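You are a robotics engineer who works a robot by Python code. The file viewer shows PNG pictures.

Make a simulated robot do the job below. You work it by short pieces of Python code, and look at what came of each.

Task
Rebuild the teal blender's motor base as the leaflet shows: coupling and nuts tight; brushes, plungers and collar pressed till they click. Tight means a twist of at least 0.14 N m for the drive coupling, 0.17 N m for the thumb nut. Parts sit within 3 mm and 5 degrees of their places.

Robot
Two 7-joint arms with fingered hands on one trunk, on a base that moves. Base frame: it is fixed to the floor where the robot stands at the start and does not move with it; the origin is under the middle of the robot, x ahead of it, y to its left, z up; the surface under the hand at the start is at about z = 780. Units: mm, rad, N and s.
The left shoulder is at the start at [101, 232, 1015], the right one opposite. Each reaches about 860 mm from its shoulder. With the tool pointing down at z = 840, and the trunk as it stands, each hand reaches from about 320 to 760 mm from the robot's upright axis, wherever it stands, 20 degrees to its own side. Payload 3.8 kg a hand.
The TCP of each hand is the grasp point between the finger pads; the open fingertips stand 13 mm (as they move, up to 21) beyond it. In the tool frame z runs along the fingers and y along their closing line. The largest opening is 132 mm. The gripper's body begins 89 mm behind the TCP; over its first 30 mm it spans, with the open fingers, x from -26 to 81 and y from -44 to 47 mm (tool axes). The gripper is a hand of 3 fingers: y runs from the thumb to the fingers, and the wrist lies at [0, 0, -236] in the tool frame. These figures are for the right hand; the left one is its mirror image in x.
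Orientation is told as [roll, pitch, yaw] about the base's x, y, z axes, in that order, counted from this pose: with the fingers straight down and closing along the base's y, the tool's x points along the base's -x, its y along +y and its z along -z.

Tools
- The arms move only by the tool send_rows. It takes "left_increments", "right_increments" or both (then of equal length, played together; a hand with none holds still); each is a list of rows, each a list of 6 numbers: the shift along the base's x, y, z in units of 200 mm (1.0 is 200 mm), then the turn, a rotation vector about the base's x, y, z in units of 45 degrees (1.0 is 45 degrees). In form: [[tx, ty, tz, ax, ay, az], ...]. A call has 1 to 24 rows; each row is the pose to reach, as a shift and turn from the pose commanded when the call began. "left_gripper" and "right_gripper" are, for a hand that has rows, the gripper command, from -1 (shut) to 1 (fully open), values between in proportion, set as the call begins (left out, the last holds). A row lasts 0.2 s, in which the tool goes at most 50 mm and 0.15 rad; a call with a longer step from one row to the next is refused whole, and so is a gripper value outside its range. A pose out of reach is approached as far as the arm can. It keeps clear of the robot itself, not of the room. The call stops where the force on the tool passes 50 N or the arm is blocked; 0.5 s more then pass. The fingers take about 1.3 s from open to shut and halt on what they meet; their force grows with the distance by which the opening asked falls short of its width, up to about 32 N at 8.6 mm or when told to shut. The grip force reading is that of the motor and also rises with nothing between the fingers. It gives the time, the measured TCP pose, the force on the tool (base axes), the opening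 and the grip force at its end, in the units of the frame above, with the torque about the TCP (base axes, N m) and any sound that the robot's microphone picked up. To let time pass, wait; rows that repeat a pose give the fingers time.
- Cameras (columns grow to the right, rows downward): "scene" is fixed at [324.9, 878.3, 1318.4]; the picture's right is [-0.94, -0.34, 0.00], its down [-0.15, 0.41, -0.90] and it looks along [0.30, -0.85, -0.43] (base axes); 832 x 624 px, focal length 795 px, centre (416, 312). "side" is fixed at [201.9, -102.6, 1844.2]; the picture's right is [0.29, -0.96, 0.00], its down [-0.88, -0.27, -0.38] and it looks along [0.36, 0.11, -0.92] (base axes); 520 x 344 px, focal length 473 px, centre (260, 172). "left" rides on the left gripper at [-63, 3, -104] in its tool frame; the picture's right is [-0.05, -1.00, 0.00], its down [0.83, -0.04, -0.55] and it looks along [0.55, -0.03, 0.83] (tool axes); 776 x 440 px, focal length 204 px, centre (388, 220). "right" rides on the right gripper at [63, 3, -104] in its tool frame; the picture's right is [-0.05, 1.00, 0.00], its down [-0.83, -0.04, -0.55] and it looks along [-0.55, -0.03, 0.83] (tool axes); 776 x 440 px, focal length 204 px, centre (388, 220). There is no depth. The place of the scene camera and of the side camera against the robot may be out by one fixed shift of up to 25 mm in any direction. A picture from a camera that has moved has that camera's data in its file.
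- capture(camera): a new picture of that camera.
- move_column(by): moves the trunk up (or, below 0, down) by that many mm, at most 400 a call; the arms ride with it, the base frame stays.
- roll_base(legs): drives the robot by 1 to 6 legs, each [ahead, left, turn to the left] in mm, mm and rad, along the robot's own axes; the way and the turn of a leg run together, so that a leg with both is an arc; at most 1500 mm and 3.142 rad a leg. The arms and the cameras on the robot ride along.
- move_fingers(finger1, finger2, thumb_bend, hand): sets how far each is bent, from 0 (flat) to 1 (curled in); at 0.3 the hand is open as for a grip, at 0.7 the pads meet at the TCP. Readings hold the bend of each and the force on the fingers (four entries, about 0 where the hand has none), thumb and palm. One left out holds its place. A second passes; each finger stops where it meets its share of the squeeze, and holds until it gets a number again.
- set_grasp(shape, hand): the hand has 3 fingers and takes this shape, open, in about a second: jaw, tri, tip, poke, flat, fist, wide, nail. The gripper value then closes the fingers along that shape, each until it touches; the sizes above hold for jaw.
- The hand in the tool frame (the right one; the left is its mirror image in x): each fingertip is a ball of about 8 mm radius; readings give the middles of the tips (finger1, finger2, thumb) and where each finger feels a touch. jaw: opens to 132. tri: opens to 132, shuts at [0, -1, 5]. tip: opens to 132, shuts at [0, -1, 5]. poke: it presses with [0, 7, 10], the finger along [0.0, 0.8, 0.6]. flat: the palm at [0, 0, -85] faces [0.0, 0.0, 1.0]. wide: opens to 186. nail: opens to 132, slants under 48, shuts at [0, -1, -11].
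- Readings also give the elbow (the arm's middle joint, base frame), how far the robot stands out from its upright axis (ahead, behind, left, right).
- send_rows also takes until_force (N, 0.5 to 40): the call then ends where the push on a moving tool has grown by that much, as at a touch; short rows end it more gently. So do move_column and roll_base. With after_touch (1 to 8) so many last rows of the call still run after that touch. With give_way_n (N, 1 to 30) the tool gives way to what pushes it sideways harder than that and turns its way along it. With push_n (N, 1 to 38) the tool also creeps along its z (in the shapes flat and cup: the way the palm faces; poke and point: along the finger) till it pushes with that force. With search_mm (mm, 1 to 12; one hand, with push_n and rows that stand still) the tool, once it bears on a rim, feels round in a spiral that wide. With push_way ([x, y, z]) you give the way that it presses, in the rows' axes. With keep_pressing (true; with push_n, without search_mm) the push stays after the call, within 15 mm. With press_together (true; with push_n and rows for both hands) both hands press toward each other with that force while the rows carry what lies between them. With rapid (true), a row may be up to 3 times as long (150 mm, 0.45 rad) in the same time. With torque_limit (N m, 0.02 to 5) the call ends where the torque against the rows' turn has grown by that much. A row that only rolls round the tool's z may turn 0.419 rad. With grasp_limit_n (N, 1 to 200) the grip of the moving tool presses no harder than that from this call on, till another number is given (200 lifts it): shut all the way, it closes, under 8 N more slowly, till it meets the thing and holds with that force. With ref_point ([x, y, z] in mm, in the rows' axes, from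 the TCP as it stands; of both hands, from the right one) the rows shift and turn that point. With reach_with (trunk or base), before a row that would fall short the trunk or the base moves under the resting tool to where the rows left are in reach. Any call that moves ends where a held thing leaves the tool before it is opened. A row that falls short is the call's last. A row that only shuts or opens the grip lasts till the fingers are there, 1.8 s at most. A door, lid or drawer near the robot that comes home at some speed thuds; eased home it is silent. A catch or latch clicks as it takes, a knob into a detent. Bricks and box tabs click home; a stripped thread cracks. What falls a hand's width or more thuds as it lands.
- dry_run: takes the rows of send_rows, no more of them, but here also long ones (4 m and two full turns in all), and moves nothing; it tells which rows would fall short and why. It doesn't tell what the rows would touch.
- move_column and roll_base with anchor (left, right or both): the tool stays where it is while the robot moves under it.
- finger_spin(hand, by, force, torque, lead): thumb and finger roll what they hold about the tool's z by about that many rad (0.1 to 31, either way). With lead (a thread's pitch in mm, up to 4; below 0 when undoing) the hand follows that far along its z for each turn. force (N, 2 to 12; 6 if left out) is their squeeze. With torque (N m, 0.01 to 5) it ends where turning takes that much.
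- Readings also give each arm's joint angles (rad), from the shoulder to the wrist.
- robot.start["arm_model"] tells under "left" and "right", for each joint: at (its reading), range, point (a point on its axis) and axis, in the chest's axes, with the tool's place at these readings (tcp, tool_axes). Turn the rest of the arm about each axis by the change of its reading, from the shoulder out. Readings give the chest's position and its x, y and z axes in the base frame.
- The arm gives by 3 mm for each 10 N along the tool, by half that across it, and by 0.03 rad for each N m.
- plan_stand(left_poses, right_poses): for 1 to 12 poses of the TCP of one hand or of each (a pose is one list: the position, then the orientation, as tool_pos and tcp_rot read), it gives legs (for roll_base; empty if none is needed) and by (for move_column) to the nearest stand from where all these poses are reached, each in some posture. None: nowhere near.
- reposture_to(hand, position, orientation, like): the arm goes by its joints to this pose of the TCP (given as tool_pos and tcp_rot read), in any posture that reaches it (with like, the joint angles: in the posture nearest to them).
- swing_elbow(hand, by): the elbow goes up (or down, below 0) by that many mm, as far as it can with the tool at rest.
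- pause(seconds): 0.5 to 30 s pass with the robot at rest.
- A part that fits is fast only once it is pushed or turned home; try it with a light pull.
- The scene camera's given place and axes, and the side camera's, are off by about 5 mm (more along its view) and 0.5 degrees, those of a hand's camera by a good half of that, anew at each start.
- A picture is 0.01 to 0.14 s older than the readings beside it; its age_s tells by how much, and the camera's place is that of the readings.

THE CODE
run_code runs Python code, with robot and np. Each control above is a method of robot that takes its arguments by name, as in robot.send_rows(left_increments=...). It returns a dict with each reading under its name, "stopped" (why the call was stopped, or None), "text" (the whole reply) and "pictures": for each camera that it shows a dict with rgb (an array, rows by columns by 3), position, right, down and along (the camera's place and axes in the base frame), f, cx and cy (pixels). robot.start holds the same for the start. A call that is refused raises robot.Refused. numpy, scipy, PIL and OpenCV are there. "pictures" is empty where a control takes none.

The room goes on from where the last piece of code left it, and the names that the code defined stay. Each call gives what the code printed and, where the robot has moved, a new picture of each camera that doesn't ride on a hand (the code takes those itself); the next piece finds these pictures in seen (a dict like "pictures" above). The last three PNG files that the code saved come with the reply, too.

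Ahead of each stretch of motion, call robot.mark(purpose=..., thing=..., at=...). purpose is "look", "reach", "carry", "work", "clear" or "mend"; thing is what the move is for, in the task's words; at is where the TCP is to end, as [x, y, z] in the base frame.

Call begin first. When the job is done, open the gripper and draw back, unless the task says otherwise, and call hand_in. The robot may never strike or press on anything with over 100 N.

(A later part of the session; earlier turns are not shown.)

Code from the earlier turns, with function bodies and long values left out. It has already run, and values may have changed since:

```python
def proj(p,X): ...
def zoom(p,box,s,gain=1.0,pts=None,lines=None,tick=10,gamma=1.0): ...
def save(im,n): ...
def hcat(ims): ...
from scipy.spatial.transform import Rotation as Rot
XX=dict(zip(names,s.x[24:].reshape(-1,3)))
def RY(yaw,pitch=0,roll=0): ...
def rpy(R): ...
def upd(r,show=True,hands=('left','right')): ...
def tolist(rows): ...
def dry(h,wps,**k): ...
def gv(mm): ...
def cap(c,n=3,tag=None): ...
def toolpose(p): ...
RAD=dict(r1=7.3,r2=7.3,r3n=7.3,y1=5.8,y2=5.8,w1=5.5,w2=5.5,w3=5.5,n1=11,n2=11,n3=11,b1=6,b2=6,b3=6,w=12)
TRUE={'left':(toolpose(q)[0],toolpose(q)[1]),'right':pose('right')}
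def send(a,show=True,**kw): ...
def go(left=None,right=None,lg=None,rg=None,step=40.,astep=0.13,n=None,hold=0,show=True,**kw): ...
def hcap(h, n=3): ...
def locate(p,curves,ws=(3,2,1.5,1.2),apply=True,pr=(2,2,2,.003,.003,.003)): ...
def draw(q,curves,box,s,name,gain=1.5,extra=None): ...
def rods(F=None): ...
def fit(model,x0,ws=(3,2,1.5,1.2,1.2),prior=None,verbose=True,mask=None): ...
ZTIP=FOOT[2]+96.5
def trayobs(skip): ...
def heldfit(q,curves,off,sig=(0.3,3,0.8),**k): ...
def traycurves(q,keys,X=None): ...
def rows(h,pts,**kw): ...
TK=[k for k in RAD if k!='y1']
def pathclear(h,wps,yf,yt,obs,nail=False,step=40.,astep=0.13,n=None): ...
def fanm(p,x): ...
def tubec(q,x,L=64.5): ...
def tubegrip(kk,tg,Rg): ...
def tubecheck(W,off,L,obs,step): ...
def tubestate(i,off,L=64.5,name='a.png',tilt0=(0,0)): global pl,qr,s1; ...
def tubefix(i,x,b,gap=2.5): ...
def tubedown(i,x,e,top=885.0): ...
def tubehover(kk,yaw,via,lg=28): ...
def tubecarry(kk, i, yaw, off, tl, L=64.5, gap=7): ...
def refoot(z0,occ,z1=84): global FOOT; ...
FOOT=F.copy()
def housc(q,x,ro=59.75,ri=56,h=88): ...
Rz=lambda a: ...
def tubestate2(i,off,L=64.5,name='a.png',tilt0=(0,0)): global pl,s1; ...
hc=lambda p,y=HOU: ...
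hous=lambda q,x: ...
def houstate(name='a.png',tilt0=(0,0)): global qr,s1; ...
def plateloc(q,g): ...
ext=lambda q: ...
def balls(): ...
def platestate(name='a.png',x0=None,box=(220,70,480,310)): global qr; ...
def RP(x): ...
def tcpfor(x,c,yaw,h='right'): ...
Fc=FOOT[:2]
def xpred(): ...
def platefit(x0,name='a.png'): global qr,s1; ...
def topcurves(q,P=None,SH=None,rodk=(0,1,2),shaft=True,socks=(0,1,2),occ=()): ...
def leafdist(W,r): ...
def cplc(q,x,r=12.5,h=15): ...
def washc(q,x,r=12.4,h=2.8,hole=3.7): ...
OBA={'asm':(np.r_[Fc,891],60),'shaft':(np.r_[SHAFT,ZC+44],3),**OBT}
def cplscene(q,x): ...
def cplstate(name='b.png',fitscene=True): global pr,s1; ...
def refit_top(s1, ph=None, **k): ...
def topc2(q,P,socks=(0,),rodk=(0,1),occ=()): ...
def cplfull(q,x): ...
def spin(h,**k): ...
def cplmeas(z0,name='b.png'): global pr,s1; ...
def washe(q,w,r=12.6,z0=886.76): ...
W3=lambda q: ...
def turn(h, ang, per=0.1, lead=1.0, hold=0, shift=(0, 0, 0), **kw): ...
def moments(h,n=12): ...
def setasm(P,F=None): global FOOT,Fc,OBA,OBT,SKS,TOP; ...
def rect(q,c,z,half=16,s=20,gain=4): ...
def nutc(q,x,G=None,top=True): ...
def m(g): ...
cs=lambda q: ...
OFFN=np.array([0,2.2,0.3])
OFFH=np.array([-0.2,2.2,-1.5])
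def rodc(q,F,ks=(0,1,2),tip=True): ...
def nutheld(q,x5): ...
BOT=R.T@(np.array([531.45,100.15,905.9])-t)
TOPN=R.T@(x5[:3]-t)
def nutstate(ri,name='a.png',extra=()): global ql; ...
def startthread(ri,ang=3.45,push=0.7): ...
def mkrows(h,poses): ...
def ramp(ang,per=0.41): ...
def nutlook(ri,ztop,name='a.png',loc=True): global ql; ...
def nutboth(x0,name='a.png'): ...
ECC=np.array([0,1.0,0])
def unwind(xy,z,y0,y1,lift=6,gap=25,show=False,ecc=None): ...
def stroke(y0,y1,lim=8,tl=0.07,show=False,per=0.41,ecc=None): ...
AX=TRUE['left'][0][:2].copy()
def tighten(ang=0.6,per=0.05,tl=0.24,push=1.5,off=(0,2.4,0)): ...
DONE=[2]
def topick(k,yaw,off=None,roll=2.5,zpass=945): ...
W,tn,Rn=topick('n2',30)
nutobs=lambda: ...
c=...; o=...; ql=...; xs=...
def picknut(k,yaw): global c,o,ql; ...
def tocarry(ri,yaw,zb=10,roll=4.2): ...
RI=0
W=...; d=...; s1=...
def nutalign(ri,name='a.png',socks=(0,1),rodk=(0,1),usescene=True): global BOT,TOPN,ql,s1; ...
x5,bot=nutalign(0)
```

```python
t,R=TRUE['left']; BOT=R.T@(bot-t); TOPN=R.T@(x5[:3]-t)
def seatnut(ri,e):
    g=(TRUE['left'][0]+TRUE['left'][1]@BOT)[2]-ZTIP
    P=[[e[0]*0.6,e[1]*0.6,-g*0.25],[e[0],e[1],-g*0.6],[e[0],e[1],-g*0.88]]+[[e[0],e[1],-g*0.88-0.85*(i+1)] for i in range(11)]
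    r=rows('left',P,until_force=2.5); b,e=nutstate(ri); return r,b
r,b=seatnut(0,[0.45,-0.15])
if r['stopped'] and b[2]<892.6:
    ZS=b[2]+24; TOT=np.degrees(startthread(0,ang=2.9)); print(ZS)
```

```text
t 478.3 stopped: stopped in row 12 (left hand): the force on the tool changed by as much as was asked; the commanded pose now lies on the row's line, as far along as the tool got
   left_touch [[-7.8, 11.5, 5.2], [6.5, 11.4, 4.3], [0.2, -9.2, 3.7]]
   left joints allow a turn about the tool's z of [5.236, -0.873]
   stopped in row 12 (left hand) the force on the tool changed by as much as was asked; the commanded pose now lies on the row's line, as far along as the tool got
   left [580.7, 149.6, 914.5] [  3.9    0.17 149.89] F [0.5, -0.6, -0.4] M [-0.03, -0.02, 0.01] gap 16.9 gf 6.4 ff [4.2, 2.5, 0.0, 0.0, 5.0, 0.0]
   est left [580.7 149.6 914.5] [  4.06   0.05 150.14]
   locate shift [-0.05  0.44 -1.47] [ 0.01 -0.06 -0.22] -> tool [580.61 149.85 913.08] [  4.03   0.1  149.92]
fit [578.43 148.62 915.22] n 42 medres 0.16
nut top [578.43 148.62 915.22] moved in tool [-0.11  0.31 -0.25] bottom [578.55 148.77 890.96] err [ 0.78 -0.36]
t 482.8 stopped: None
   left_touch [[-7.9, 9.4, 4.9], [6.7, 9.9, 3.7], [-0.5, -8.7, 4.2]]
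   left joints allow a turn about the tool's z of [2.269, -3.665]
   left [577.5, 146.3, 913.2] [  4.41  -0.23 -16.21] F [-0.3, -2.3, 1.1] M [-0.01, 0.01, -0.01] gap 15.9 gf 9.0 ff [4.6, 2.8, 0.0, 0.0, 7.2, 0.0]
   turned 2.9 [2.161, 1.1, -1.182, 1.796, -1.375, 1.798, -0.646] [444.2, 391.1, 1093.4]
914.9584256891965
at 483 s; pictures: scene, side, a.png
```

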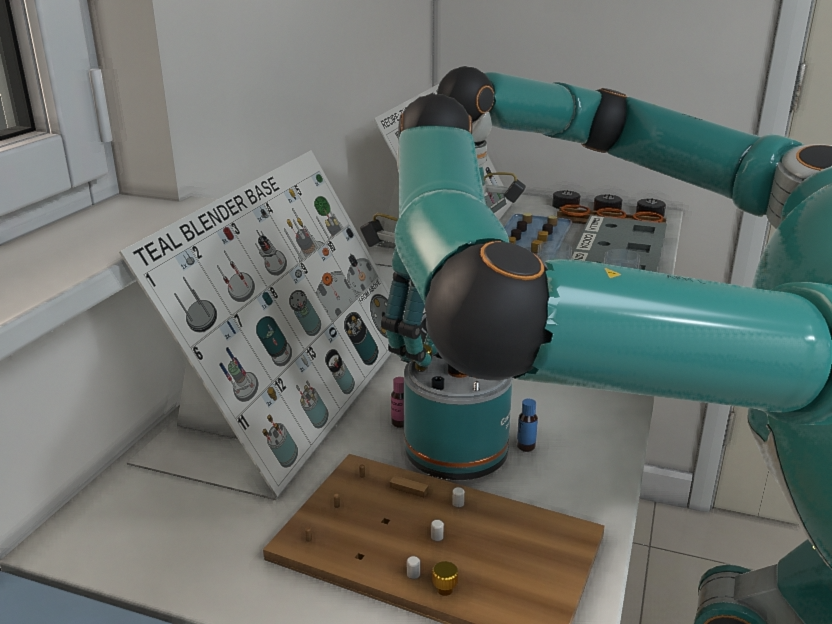

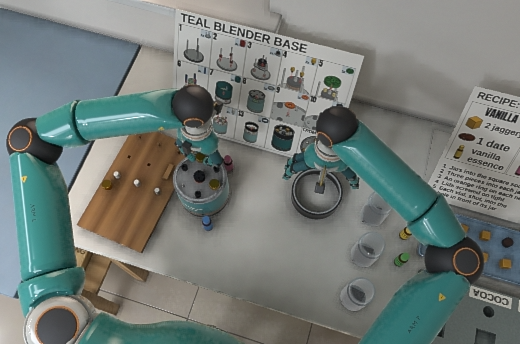

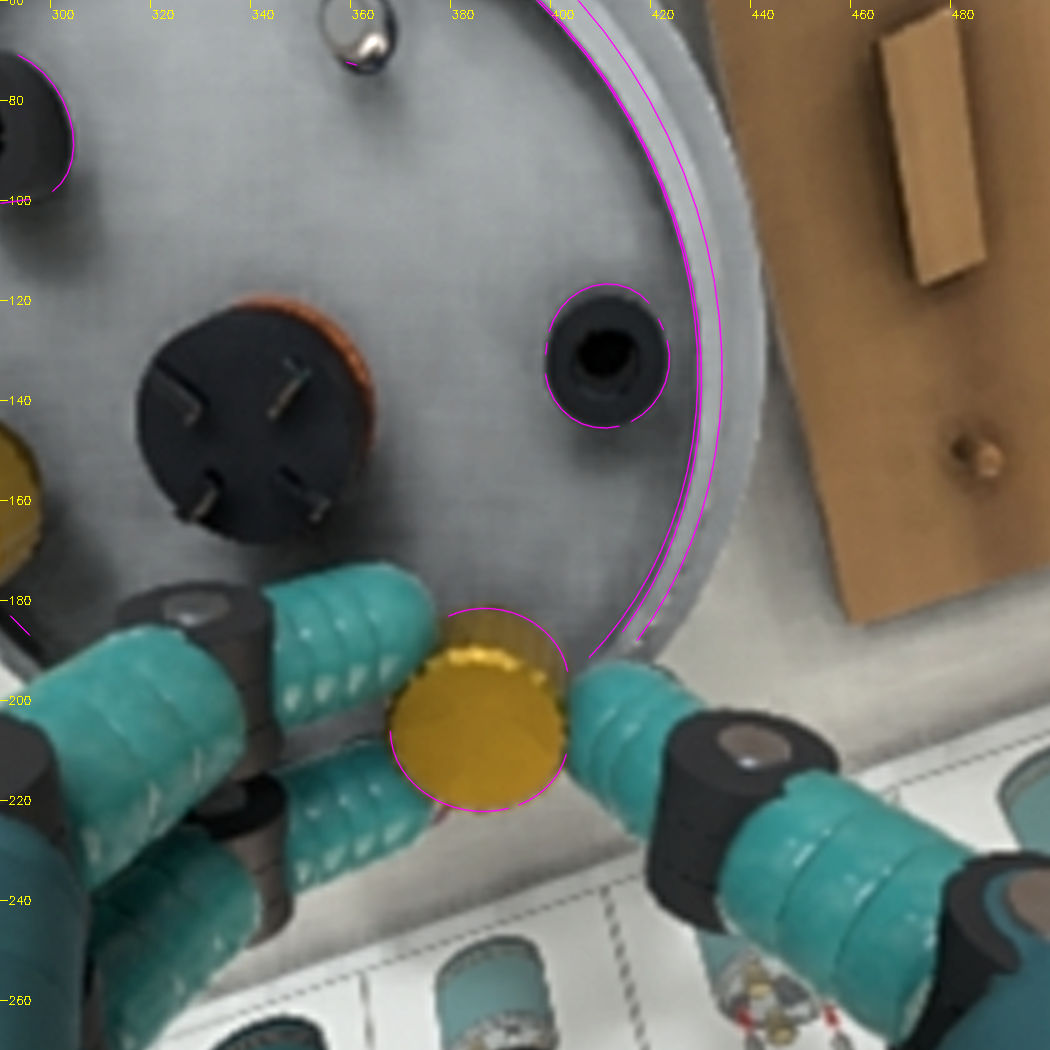

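```python
def stroke(y0,y1,lim=8,tl=0.07,show=False,per=0.41,ecc=None,shift=(0,0,0)):
    ecc=ECC if ecc is None else ecc
    t,R=TRUE['left']; t=t+np.array(shift); c=t+R@ecc; P=[(t,R)]*(2 if np.any(shift) else 1)
    for a in ramp(np.radians(y1-y0),per):
        Q=RY(y0+np.degrees(a)); P.append((c+[0,0,a/(2*np.pi)]-Q@ecc,Q))
    r=robot.send_rows(left_increments=mkrows('left',P),left_gripper=gv(5),grasp_limit_n=lim,torque_limit=tl); upd(r,show,['left'])
    if r['stopped']:
        y=np.degrees(r['left_tcp_rot'][2]); done=(y0-y)%360
        if done>y0-y1+10: done-=360
        TRUE['left']=(c+[0,0,-done/360]-RY(y0-done)@ecc,RY(y0-done))
    else: done=y0-y1; TRUE['left']=P[-1]
    print('stroke %.0f deg'%done,r['stopped'],'F',r['left_wrist_force'],'M',r['left_moment'],'ff',r['left_finger forces'],'pos',r['left_tool_pos'],'j',r['left_joint angles'])
    return done,r
def rundown(ri,ya,yb,nmax=6,z0=914.6):
    global TOT,AX,ql,s1
    for k in range(nmax):
        ztop=z0-TOT/360; y=np.degrees(rpy(TRUE['left'][1]))[2]
        r=unwind(AX,ztop+0.6,y,ya)
        if r['stopped']: return False
        oc=[(rods()[ri],11.3,ztop-14,ztop),(Fc,12.5,889,903)]+[(rods()[j],11.5,887,911.5) for j in DONE]
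        ql=locate(hcap('left',3),lambda q:topcurves(q,shaft=False,rodk=(),occ=oc),apply=False,pr=(2,2,1,.002,.002,.003)); t,R=toolpose(ql); s1=cap('scene',3)
        x=fit(lambda x:[(ql,C) for C in nutc(ql,x)],np.r_[rods()[ri],ztop],prior=(2,2,0.05),verbose=False); o=R.T@(x-t)
        xs=fit(lambda x:[(s1,C) for C in nutc(s1,x)],np.r_[x[:2],ztop],prior=(1,0.1,1.5),verbose=False,ws=(1.5,1.2,1))
        print('   expected top %.1f'%ztop,'scene',xs,'hand',x,'in tool',o)
        e=R@(o-ECC); e[2]=0; sh=e*0.6 if np.linalg.norm(e)>0.9 else np.zeros(3)
        if np.linalg.norm(e)>2.6: print('check'); return False
        AX=AX+sh[:2]
        done,r=stroke(ya,yb,shift=sh); TOT+=done
        if r['stopped']: print('total',TOT); return True
    return False
AX=np.array([578.9,148.6])
ok=rundown(0,165,-125); print(ok,TOT)
x,o=nutlook(0,910.5,loc=False)
```

```text
locate shift [ 0.23 -1.16 -0.85] [-0.01 -0.01  0.32] -> tool [579.46 148.72 913.91] [  0.01   0.01 165.32]
   expected top 914.1 scene [578.63 148.46 914.42] hand [578.62 148.46 914.15] in tool [-0.75  0.47 -0.24]
stroke 290 deg None F [-2.8, -1.1, -2.6] M [-0.01, -0.01, 0.0] ff [3.3, 4.3, 0.0, 0.0, 8.3, 0.0] pos [577.2, 149.5, 914.2] j [2.087, 1.117, -1.061, 1.78, -1.361, 1.822, -2.571]
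   locate shift [-0.59 -0.03  0.23] [-0.01 -0.06 -0.15] -> tool [578.29 149.77 914.23] [ -0.     0.06 164.85]
   expected top 913.3 scene [578.7  148.35 913.32] hand [578.54 148.35 913.34] in tool [0.62 1.31 0.89]
stroke 290 deg None F [-2.1, -0.9, -0.4] M [0.03, 0.04, 0.02] ff [4.3, 3.0, 0.1, 0.1, 7.5, 0.1] pos [576.8, 149.1, 914.0] j [2.135, 1.138, -1.143, 1.787, -1.335, 1.768, -2.58]
   locate shift [-0.19  0.23 -0.64] [-0.03  0.01 -0.01] -> tool [578.59 150.14 912.5 ] [  0.03  -0.   164.99]
   expected top 912.5 scene [578.64 148.38 912.72] hand [578.68 148.38 912.53] in tool [ 0.54  1.68 -0.04]
stroke 290 deg None F [0.0, 0.0, 0.7] M [0.0, 0.01, 0.01] ff [2.6, 4.3, 0.0, 0.0, 5.7, 0.1] pos [577.9, 149.1, 913.2] j [2.126, 1.136, -1.133, 1.791, -1.344, 1.772, -2.573]
   locate shift [ 0.13 -0.11  0.16] [-0.06 -0.02  0.15] -> tool [578.99 149.92 912.52] [  0.05   0.03 165.15]
   expected top 911.7 scene [578.55 148.36 911.72] hand [578.69 148.36 911.73] in tool [0.11 1.59 0.79]
stroke 290 deg None F [-2.6, -0.7, 0.2] M [-0.02, 0.06, 0.04] ff [3.5, 3.6, 0.1, 0.0, 8.1, 0.0] pos [576.7, 149.6, 911.8] j [2.143, 1.145, -1.152, 1.789, -1.328, 1.759, -2.581]
   locate shift [ 0.35 -0.42 -0.19] [-0.07 -0.02 -0.  ] -> tool [579.19 149.43 911.37] [  0.06   0.04 165.  ]
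   expected top 910.9 scene [578.69 148.25 910.87] hand [578.61 148.25 910.92] in tool [-0.25  1.29  0.45]
stroke 252 deg stopped in row 14 (left hand): the torque grew by the amount asked; the commanded pose is now the measured one F [-1.6, 0.9, -0.1] M [-0.03, -0.02, -0.04] ff [6.7, 1.6, 0.0, 0.0, 7.2, 0.0] pos [578.0, 150.3, 911.4] j [2.171, 1.15, -1.197, 1.789, -1.319, 1.738, -1.929]
total 1578.1900496683108
True 1578.1900496683108
nut top [579.01 145.87 911.68] in tool [-3.17  1.3  -0.86]
at 524 s; pictures: scene, side, a.png
```

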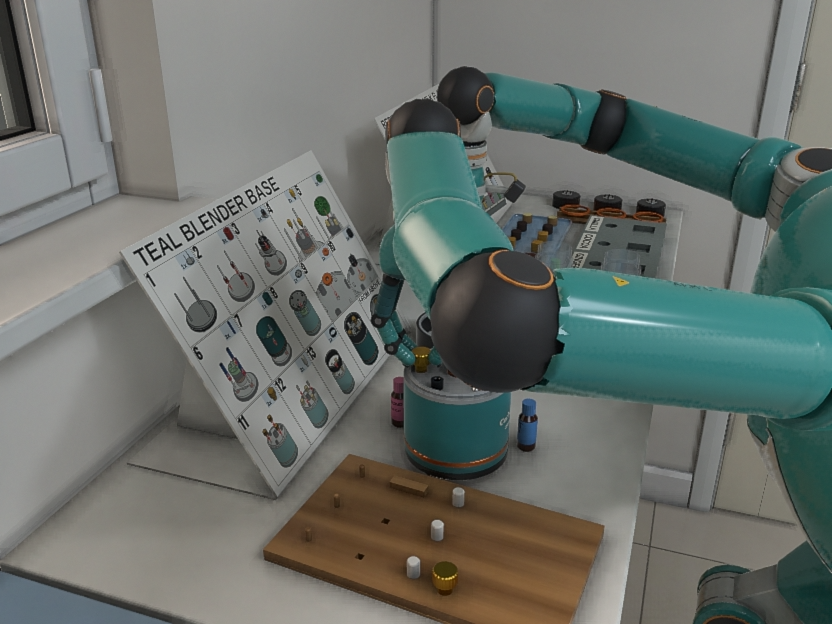

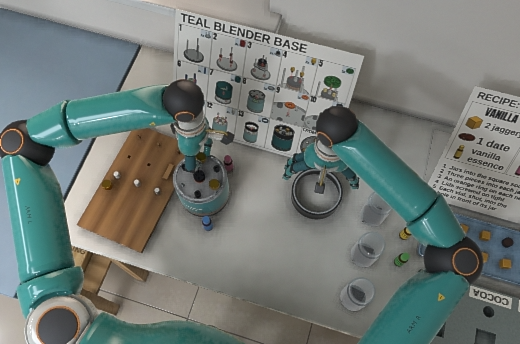

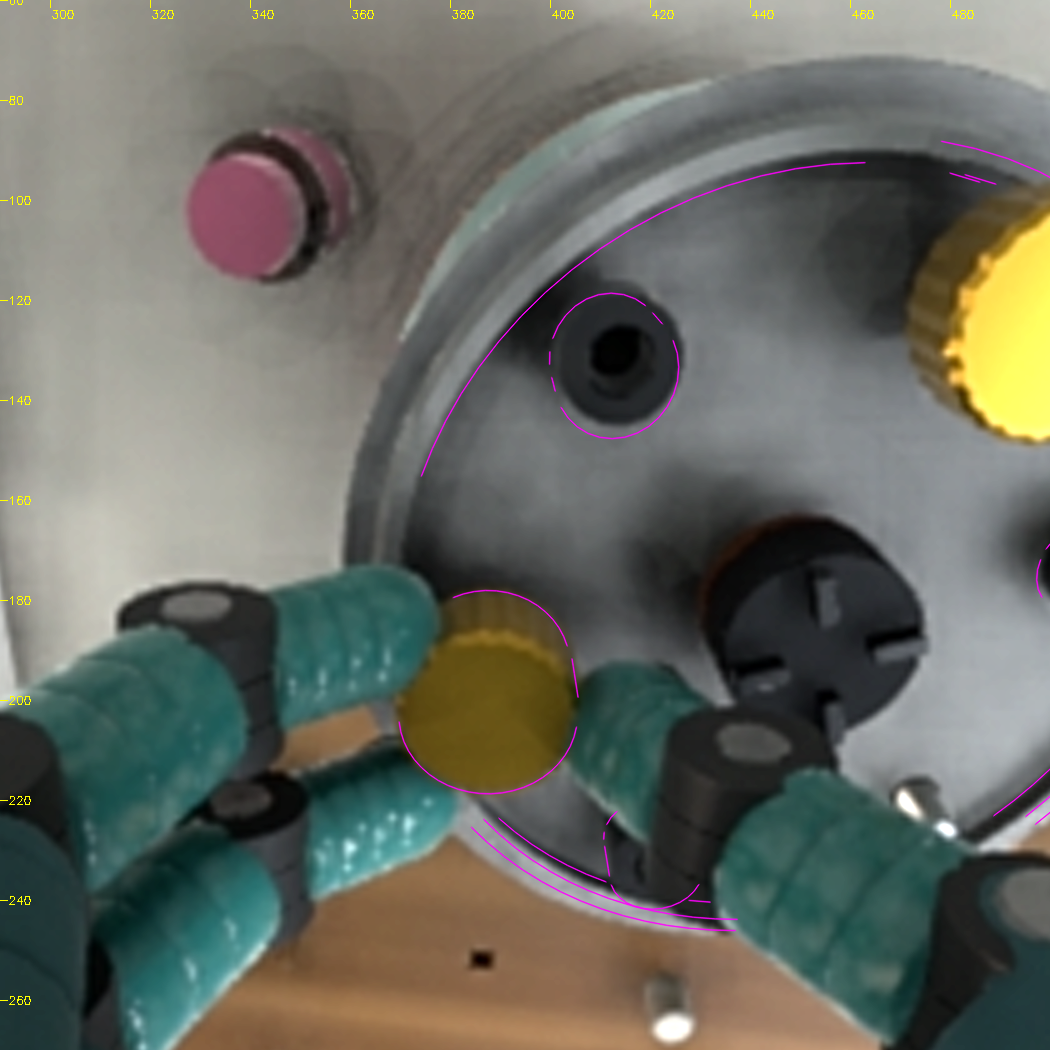

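```python
s1=cap('scene',4); print(refit_top(s1,socks=(0,),rodk=()))
y=np.degrees(rpy(TRUE['left'][1]))[2]
r=unwind(AX,909.2,y,40,lift=5,gap=23,ecc=np.array([0,2.2,0]),show=True)
ql=hcap('left',4); t,R=toolpose(ql)
x=fit(lambda x:[(ql,C) for C in nutc(ql,x)],np.r_[AX,910.4],prior=(2,2,0.3)); o=R.T@(x-t); print('in tool',o)
save(draw(ql,nutc(ql,x)+topcurves(ql,shaft=False),(290,100,500,290),5,None,1.5),'a.png')
```

```text
fit [540.21 138.95  14.1 ] n 91 medres 0.30
[540.21 138.95  14.1 ]
t 527.1 stopped: None
   left joints allow a turn about the tool's z of [3.316, -2.793]
   left [580.5, 147.5, 909.1] [-0.06  0.29 40.34] F [-0.5, 0.9, 0.0] M [0.01, 0.01, 0.0] gap 22.4 gf 0.1 ff [0.2, 0.0, 0.0, 0.1, 0.0, 0.0]
fit [580.13 147.91 913.26] n 53 medres 0.12
in tool [-0.5   0.32 -4.06]
at 527 s; pictures: scene, side, a.png
```

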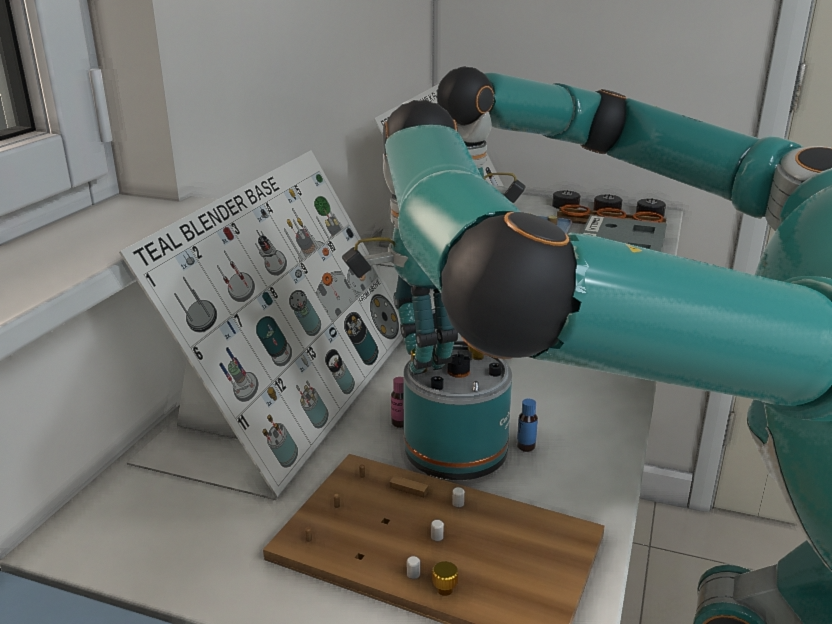

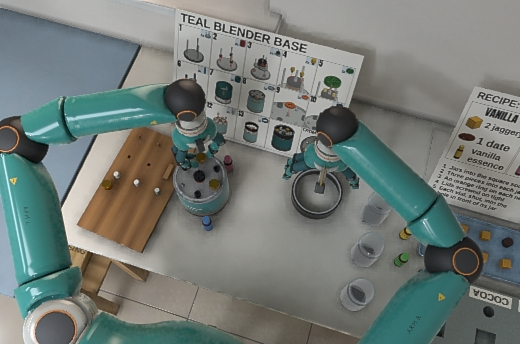

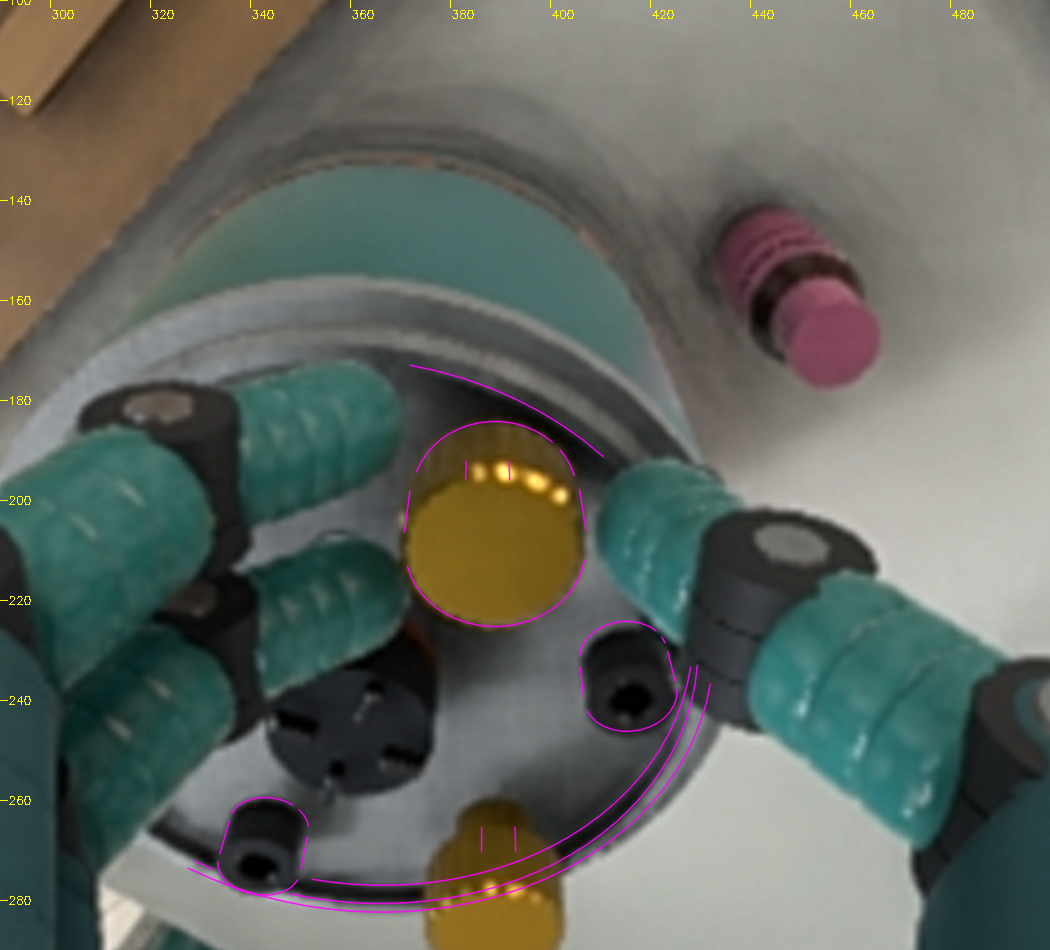

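```python
def finaltight(o,aim=0.225):
    t,R=TRUE['left']; sh=R@np.array([o[0],o[1]-2.3,0]); sh[2]=0.5
    r=send({'left_increments':tolist([list(sh/200)+[0,0,0]]*3),'left_gripper':-1},grasp_limit_n=29); print(r['left_fingertips'])
    r=tighten(ang=0.3,per=0.06,tl=0.25,push=1.5)
    for i in range(6):
        m=r['left_moment'][2]
        if r['stopped'] or m>=aim: break
        r=tighten(ang=float(np.clip(round((0.245-m)/0.4/0.05)*0.05,0.1,0.3)),per=0.05,tl=max(0.1,0.29-m),push=0)
    r=robot.pause(seconds=0.5); print('steady',r['left_moment'],r['left_mean force']); return r
r=finaltight([0.4,0.4])
qb=hcap('left',3); s1=cap('scene',4); print(refit_top(s1,socks=(0,),rodk=(1,))); save(zoom(qb,(330,160,450,270),9,1.6),'b.png')
```

```text
t 528.6 stopped: None
   left_mean force [-0.27, 0.45, 0.01]
   left_touch [[-7.4, 9.7, 5.2], [6.9, 12.5, 4.6], [-0.9, -8.9, 3.1]]
   right_mean force [-0.17, -0.24, 0.13]
   left joints allow a turn about the tool's z of [3.316, -2.793]
   left [581.6, 146.6, 907.8] [ 0.    0.29 40.22] F [-0.1, 0.0, -1.9] M [0.09, 0.06, 0.04] gap 13.6 gf 29.1 ff [14.6, 12.4, 0.1, 0.0, 26.1, 0.0]
   est left [580.88 145.63 909.69] [-0.  0. 40.]
[[-11.9, 14.0, 4.7], [11.7, 14.8, 5.0], [0.1, -13.5, 3.3]]
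t 530.7 stopped: None
   left_touch [[-6.5, 11.1, 5.0], [9.4, 10.8, 4.5], [-0.1, -7.7, 4.1]]
   left joints allow a turn about the tool's z of [2.967, -3.142]
   left [581.4, 146.5, 907.7] [ 0.23  0.11 23.72] F [-0.6, -0.6, 0.9] M [0.0, 0.05, 0.2] gap 13.6 gf 29.3 ff [12.2, 20.3, 0.0, 0.0, 27.1, 0.1]
   turned 16.5 deg [[-11.9, 14.0, 4.7], [11.7, 14.8, 5.0], [0.1, -13.5, 3.3]]
t 531.5 stopped: None
   left_touch [[-7.4, 11.2, 5.3], [8.7, 11.4, 4.8], [0.1, -8.0, 3.0]]
   left joints allow a turn about the tool's z of [2.793, -3.142]
   left [580.6, 144.7, 908.4] [ 0.34  0.23 17.76] F [1.7, -0.9, 0.2] M [0.02, 0.01, 0.25] gap 13.6 gf 29.1 ff [12.6, 21.1, 0.0, 0.1, 27.7, 0.0]
   turned 6.0 deg [[-12.0, 13.1, 5.9], [11.7, 14.8, 5.0], [0.1, -13.5, 3.3]]
steady [0.02, 0.0, 0.22] [1.05, -1.12, 0.1]
fit [539.7  138.9   13.89] n 154 medres 0.36
[539.7  138.9   13.89]
at 532 s; pictures: scene, side, b.png
```

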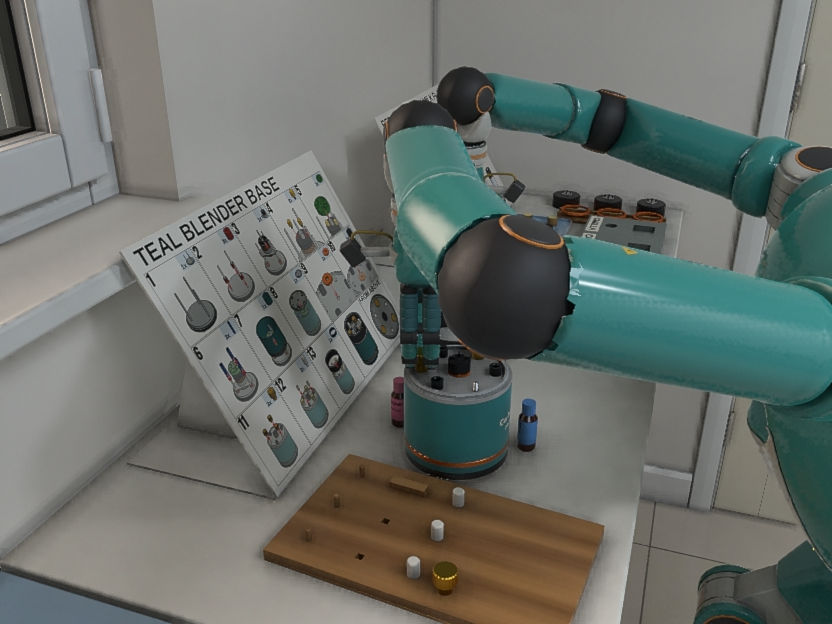

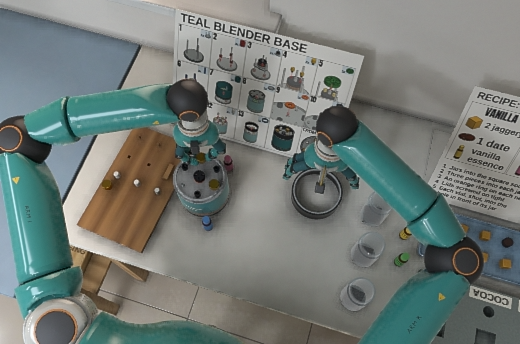

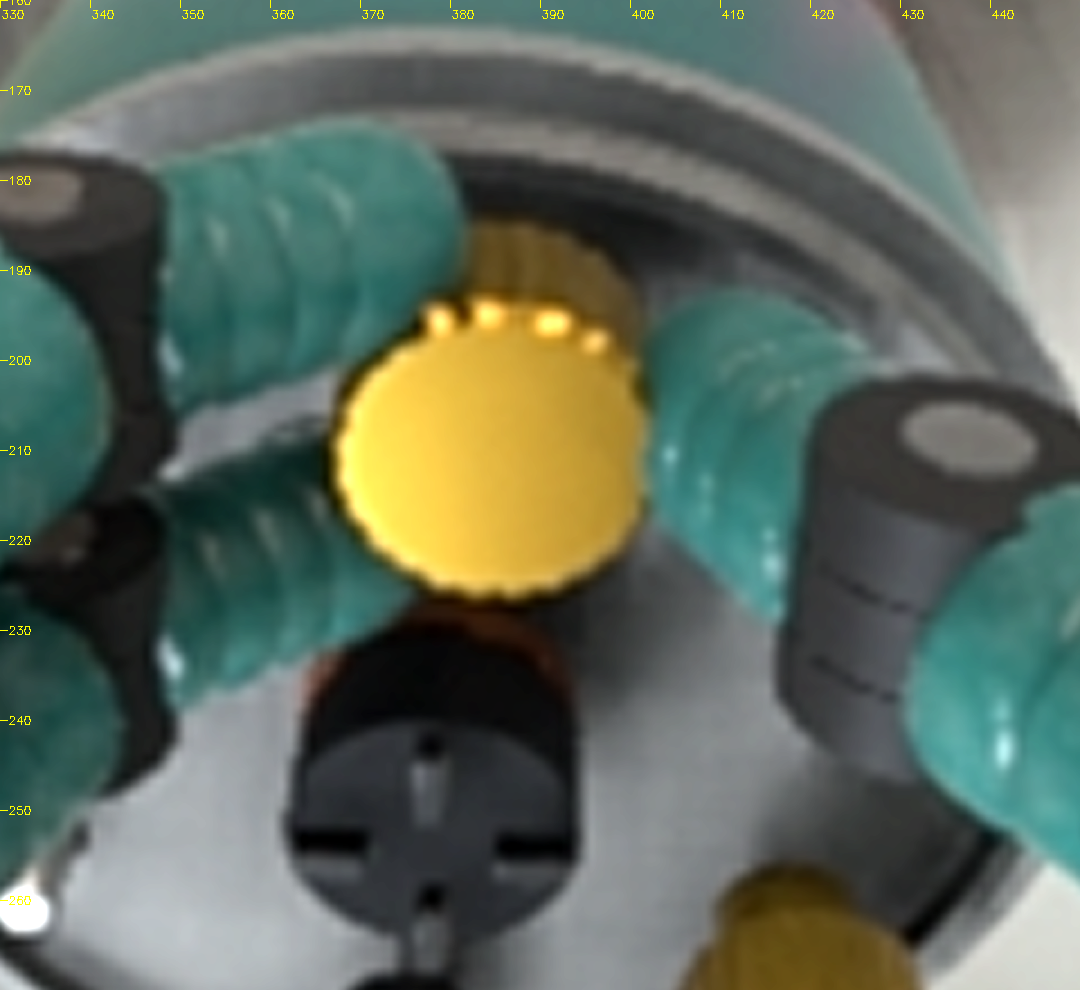

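```python
DONE=[2,0]
robot.mark(purpose='clear',thing='thumb nut',at=[581.,146.,930.])
TRUE['left']=(np.array([580.6,145.6,908.0]),RY(17.8,0,0))
r=send({'left_increments':tolist([[0]*6,[0,0,7/200,0,0,0],[0,0,22/200,0,0,0]]),'left_gripper':gv(26)},grasp_limit_n=200)
W,tn,Rn=topick('n1',20,roll=3.5)
print(pathclear('left',W+[(tn,Rn)],27,27,{**OBA,**nutobs(),**{k:v for k,v in trayobs([]).items() if k in TK and k!='n1'}},astep=0.145)); d=dry('left',W,astep=0.145)
if 'every row' in d['text']:
    robot.mark(purpose='reach',thing='thumb nut',at=[float(v) for v in tn])
    r=go(left=W,lg=36,astep=0.145); print(r['left_joint angles'])
    ql=hcap('left',4); t,R=TRUE['left']; c,o=heldfit(ql,nutc,R.T@(XX['n1']-t),sig=(2,2,0.3)); print('seen at',c,'model',XX['n1'])
    s1=cap('scene',5); xs=refit_top(s1,socks=(0,1),rodk=(1,))
    save(draw(ql,nutc(ql,c)+traycurves(ql,TK),(280,60,500,260),5,None,1.3),'a.png')
```

```text
t 534.6 stopped: None
   left joints allow a turn about the tool's z of [2.793, -3.316]
   left [580.0, 146.7, 930.5] [ 0.23  0.29 17.36] F [1.1, 0.4, -0.2] M [-0.01, 0.02, -0.02] gap 25.8 gf 0.0 ff [0.0, 0.0, 0.1, 0.1, 0.0, 0.1]
   est left [580.58 145.64 930.02] [ 0.01  0.01 17.78]
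(10, {'nut0': (11.8, array([576., 155., 934.])), 'w3': (15.8, array([485., 360., 817.])), 'w2': (20.6, array([485., 360., 817.])), 'sock0': (21.9, array([579., 149., 931.]))})
9 every row is in reach
left fingertips at the last pose, as now bent (base frame): [[489.0, 384.0, 839.0], [466.0, 376.0, 839.0], [492.0, 340.0, 837.0]]
t 536.8 stopped: None
   left joints allow a turn about the tool's z of [2.443, -3.316]
   left [484.1, 361.8, 843.3] [ 3.5   0.   19.77] F [1.1, 1.3, 0.3] M [0.02, -0.02, 0.01] gap 35.0 gf 0.0 ff [0.1, 0.0, 0.1, 0.0, 0.0, 0.0]
   est left [484.51 360.76 842.62] [ 3.5   0.   19.91]
[1.983, 1.848, -1.34, 2.169, -1.356, 1.536, -0.447]
fit [ 0.68 -1.59 25.61] n 49 medres 0.20
   in tool [ 0.68 -1.59 25.61]
seen at [483.88 360.51 816.97] model [484.02 362.15 817.  ]
fit [540.31 144.74  14.1 ] n 100 medres 0.29
at 537 s; pictures: scene, side, a.png
```

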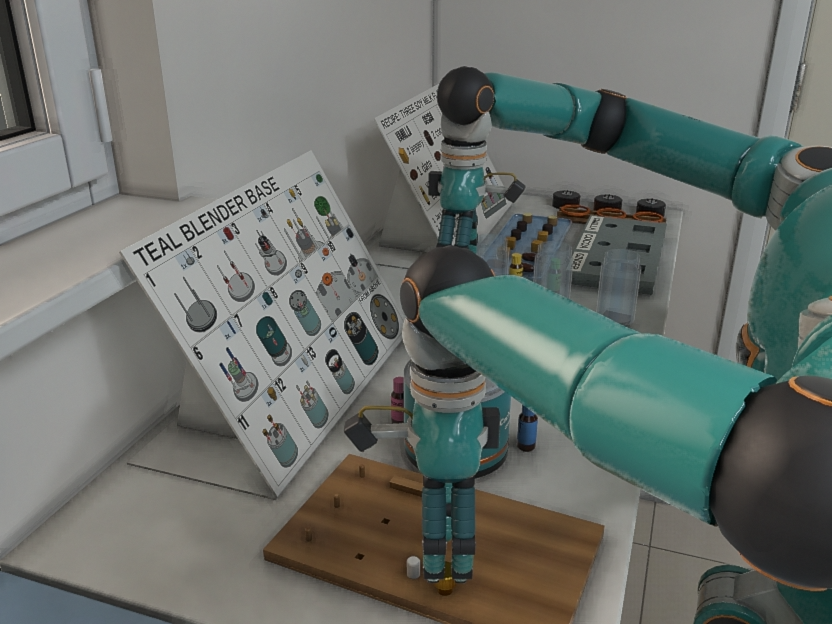

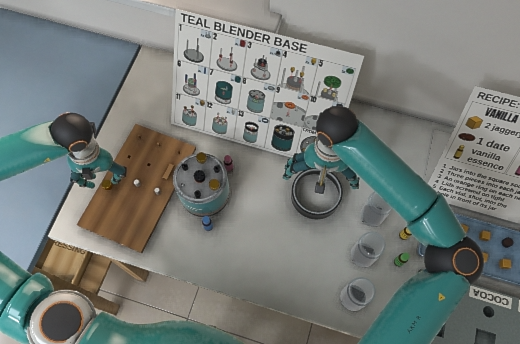

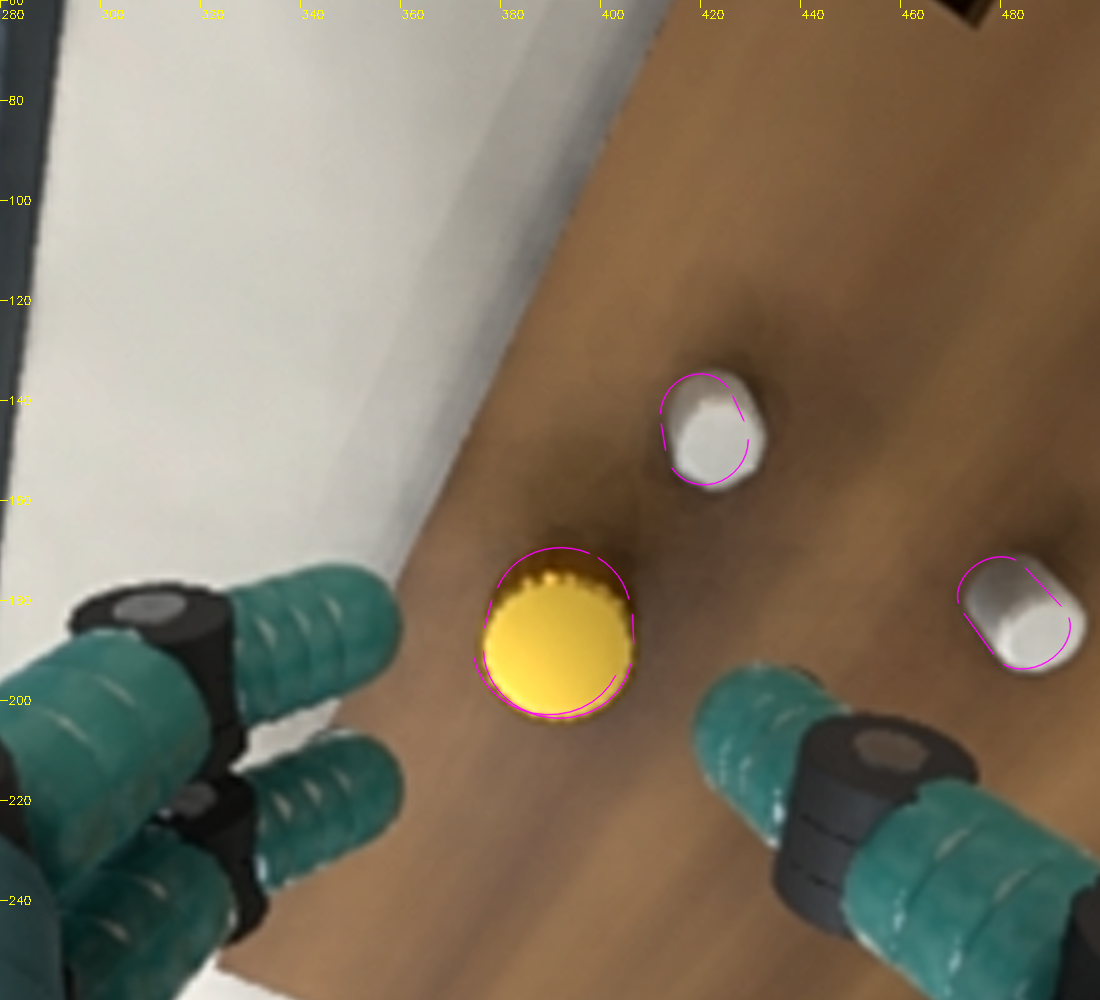

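```python
setasm([540.0,138.7,886.76,14.0],[539.8,138.6,799.15,13.8]); RI=1
if picknut('n1',20):
    W=tocarry(1,80)
    print(pathclear('left',W,15,16,{**OBA,**nutobs()},astep=0.14)); d=dry('left',W,astep=0.14)
    if 'every row' in d['text']:
        r=go(left=W,astep=0.14); print(r['left_joint angles'],r['left_elbow'])
        b,e=nutstate(1)
```

```text
locate shift [-0.52  1.76 -1.49] [-0.22  0.03 -0.06] -> tool [483.92 362.18 841.24] [ 3.3   0.1  19.85]
t 538.2 stopped: None
   left joints allow a turn about the tool's z of [2.443, -3.316]
   left [485.2, 358.6, 817.4] [ 3.44  0.   19.6 ] F [-0.8, 0.6, -0.2] M [0.0, -0.01, -0.02] gap 35.0 gf 0.0 ff [0.1, 0.0, 0.0, 0.1, 0.0, 0.0]
   est left [484.78 360.05 816.41] [ 3.5   0.   19.98]
fit [1.63 3.32 0.13] n 50 medres 0.19
   in tool [1.63 3.32 0.13]
off
at 538 s; pictures: scene, side, a.png
```

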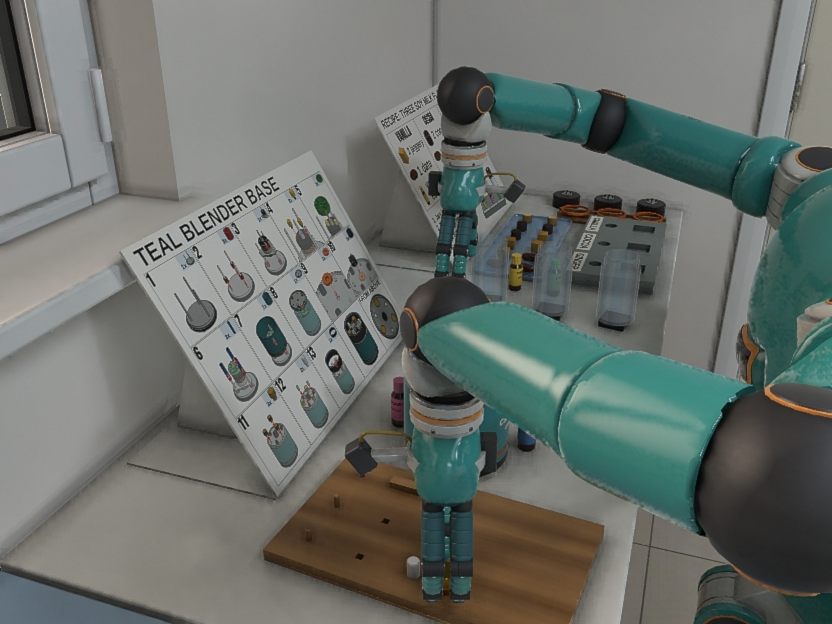

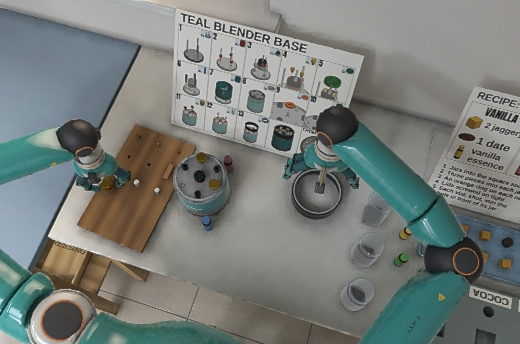

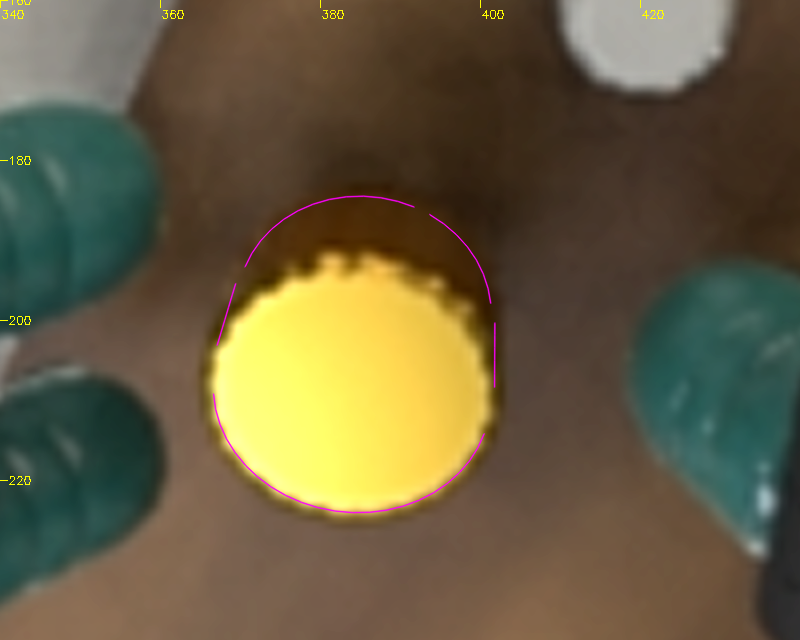

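```python
t,R=TRUE['left']; sh=R@np.array([1.5,0.8,0]); sh[2]=0
r=send({'left_increments':tolist([list(sh/200)+[0,0,0]]*3),'left_gripper':gv(5)},grasp_limit_n=9); print(r['left_fingertips'])
TRUE['left']=(np.array(TRUE['left'][0])-sh*0.7,TRUE['left'][1])
if r['left_finger_gap']>12:
    robot.mark(purpose='carry',thing='thumb nut',at=[float(rods()[RI][0]),float(rods()[RI][1]),928.])
    r=rows('left',[[0,0,2],[0,0,8],[0,0,20]])
    ql=hcap('left',3); c,o=heldfit(ql,nutc,OFFH,sig=(2,2,1)); save(draw(ql,nutc(ql,c),(340,160,440,240),8,None,1.3),'b.png')
    TK.remove('n1'); RAD.pop('n1')
    W=tocarry(1,80)
    print(pathclear('left',W,15,16,{**OBA,**nutobs()},astep=0.14)); d=dry('left',W,astep=0.14)
    if 'every row' in d['text'] and r['left_finger_gap']>12:
        r=go(left=W,astep=0.14); print(r['left_joint angles'],r['left_elbow'])
        b,e=nutstate(1)
```

```text
t 539.3 stopped: None
   left_mean force [0.36, 0.01, 0.47]
   left_touch [[-7.6, 11.3, 3.8], [8.0, 10.3, 4.2], [0.7, -8.0, 4.2]]
   right_mean force [-0.24, -0.01, -0.2]
   left joints allow a turn about the tool's z of [2.443, -3.316]
   left [483.2, 357.7, 816.9] [ 3.44  0.   19.6 ] F [-0.4, -0.3, 0.0] M [-0.02, 0.0, 0.01] gap 16.9 gf 9.0 ff [3.1, 3.6, 0.0, 0.0, 6.9, 0.0]
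   est left [483.1  360.28 816.41] [ 3.5   0.   19.98]
[[-12.1, 15.2, 4.2], [11.7, 15.1, 5.7], [-0.2, -14.7, 2.9]]
t 540.3 stopped: None
   left_touch [[-7.0, 11.0, 4.4], [8.5, 9.9, 4.4], [0.5, -8.7, 4.1]]
   left joints allow a turn about the tool's z of [2.443, -3.316]
   left [482.8, 357.0, 836.8] [ 3.44  0.   19.6 ] F [-0.3, 0.8, -0.6] M [0.02, 0.0, 0.03] gap 16.6 gf 8.5 ff [3.1, 3.8, 0.0, 0.0, 7.0, 0.0]
   est left [484.23 360.01 836.42] [ 3.5   0.   19.97]
fit [-1.01  2.8  -3.24] n 36 medres 0.14
   in tool [-1.01  2.8  -3.24]
(10, {'cpl': (13.3, array([513., 167., 928.])), 'rod1': (21.8, array([513., 167., 928.])), 'asm': (22.6, array([513., 167., 928.])), 'sock0': (23.7, array([513., 167., 928.]))})
10 every row is in reach
left fingertips at the last pose, as now bent (base frame): [[499.0, 179.0, 926.0], [496.0, 156.0, 925.0], [527.0, 162.0, 925.0]]
t 542.7 stopped: None
   left_touch [[-7.3, 11.6, 4.3], [7.7, 10.0, 5.2], [1.2, -9.4, 3.9]]
   left joints allow a turn about the tool's z of [4.189, -1.92]
   left [511.1, 164.8, 927.8] [ 4.53 -0.17 79.58] F [0.0, -0.6, -0.9] M [0.0, 0.0, 0.04] gap 16.6 gf 9.2 ff [3.3, 3.7, 0.1, 0.0, 6.8, 0.1]
   est left [512.4  165.82 927.78] [ 4.33 -0.07 79.83]
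[2.26, 1.264, -1.262, 1.97, -1.148, 1.73, 1.077] [409.3, 427.9, 1118.4]
   locate shift [-0.93 -1.81  0.94] [0.27 0.26 0.56] -> tool [511.57 164.38 928.51] [ 4.63 -0.3  80.39]
fit [509.52 165.97 932.77] n 36 medres 0.24
nut top [509.52 165.97 932.77] moved in tool [-0.08  0.63 -2.33] bottom [509.64 166.13 906.41] err [1.85 1.99]
at 543 s; pictures: scene, side, b.png, a.png
```

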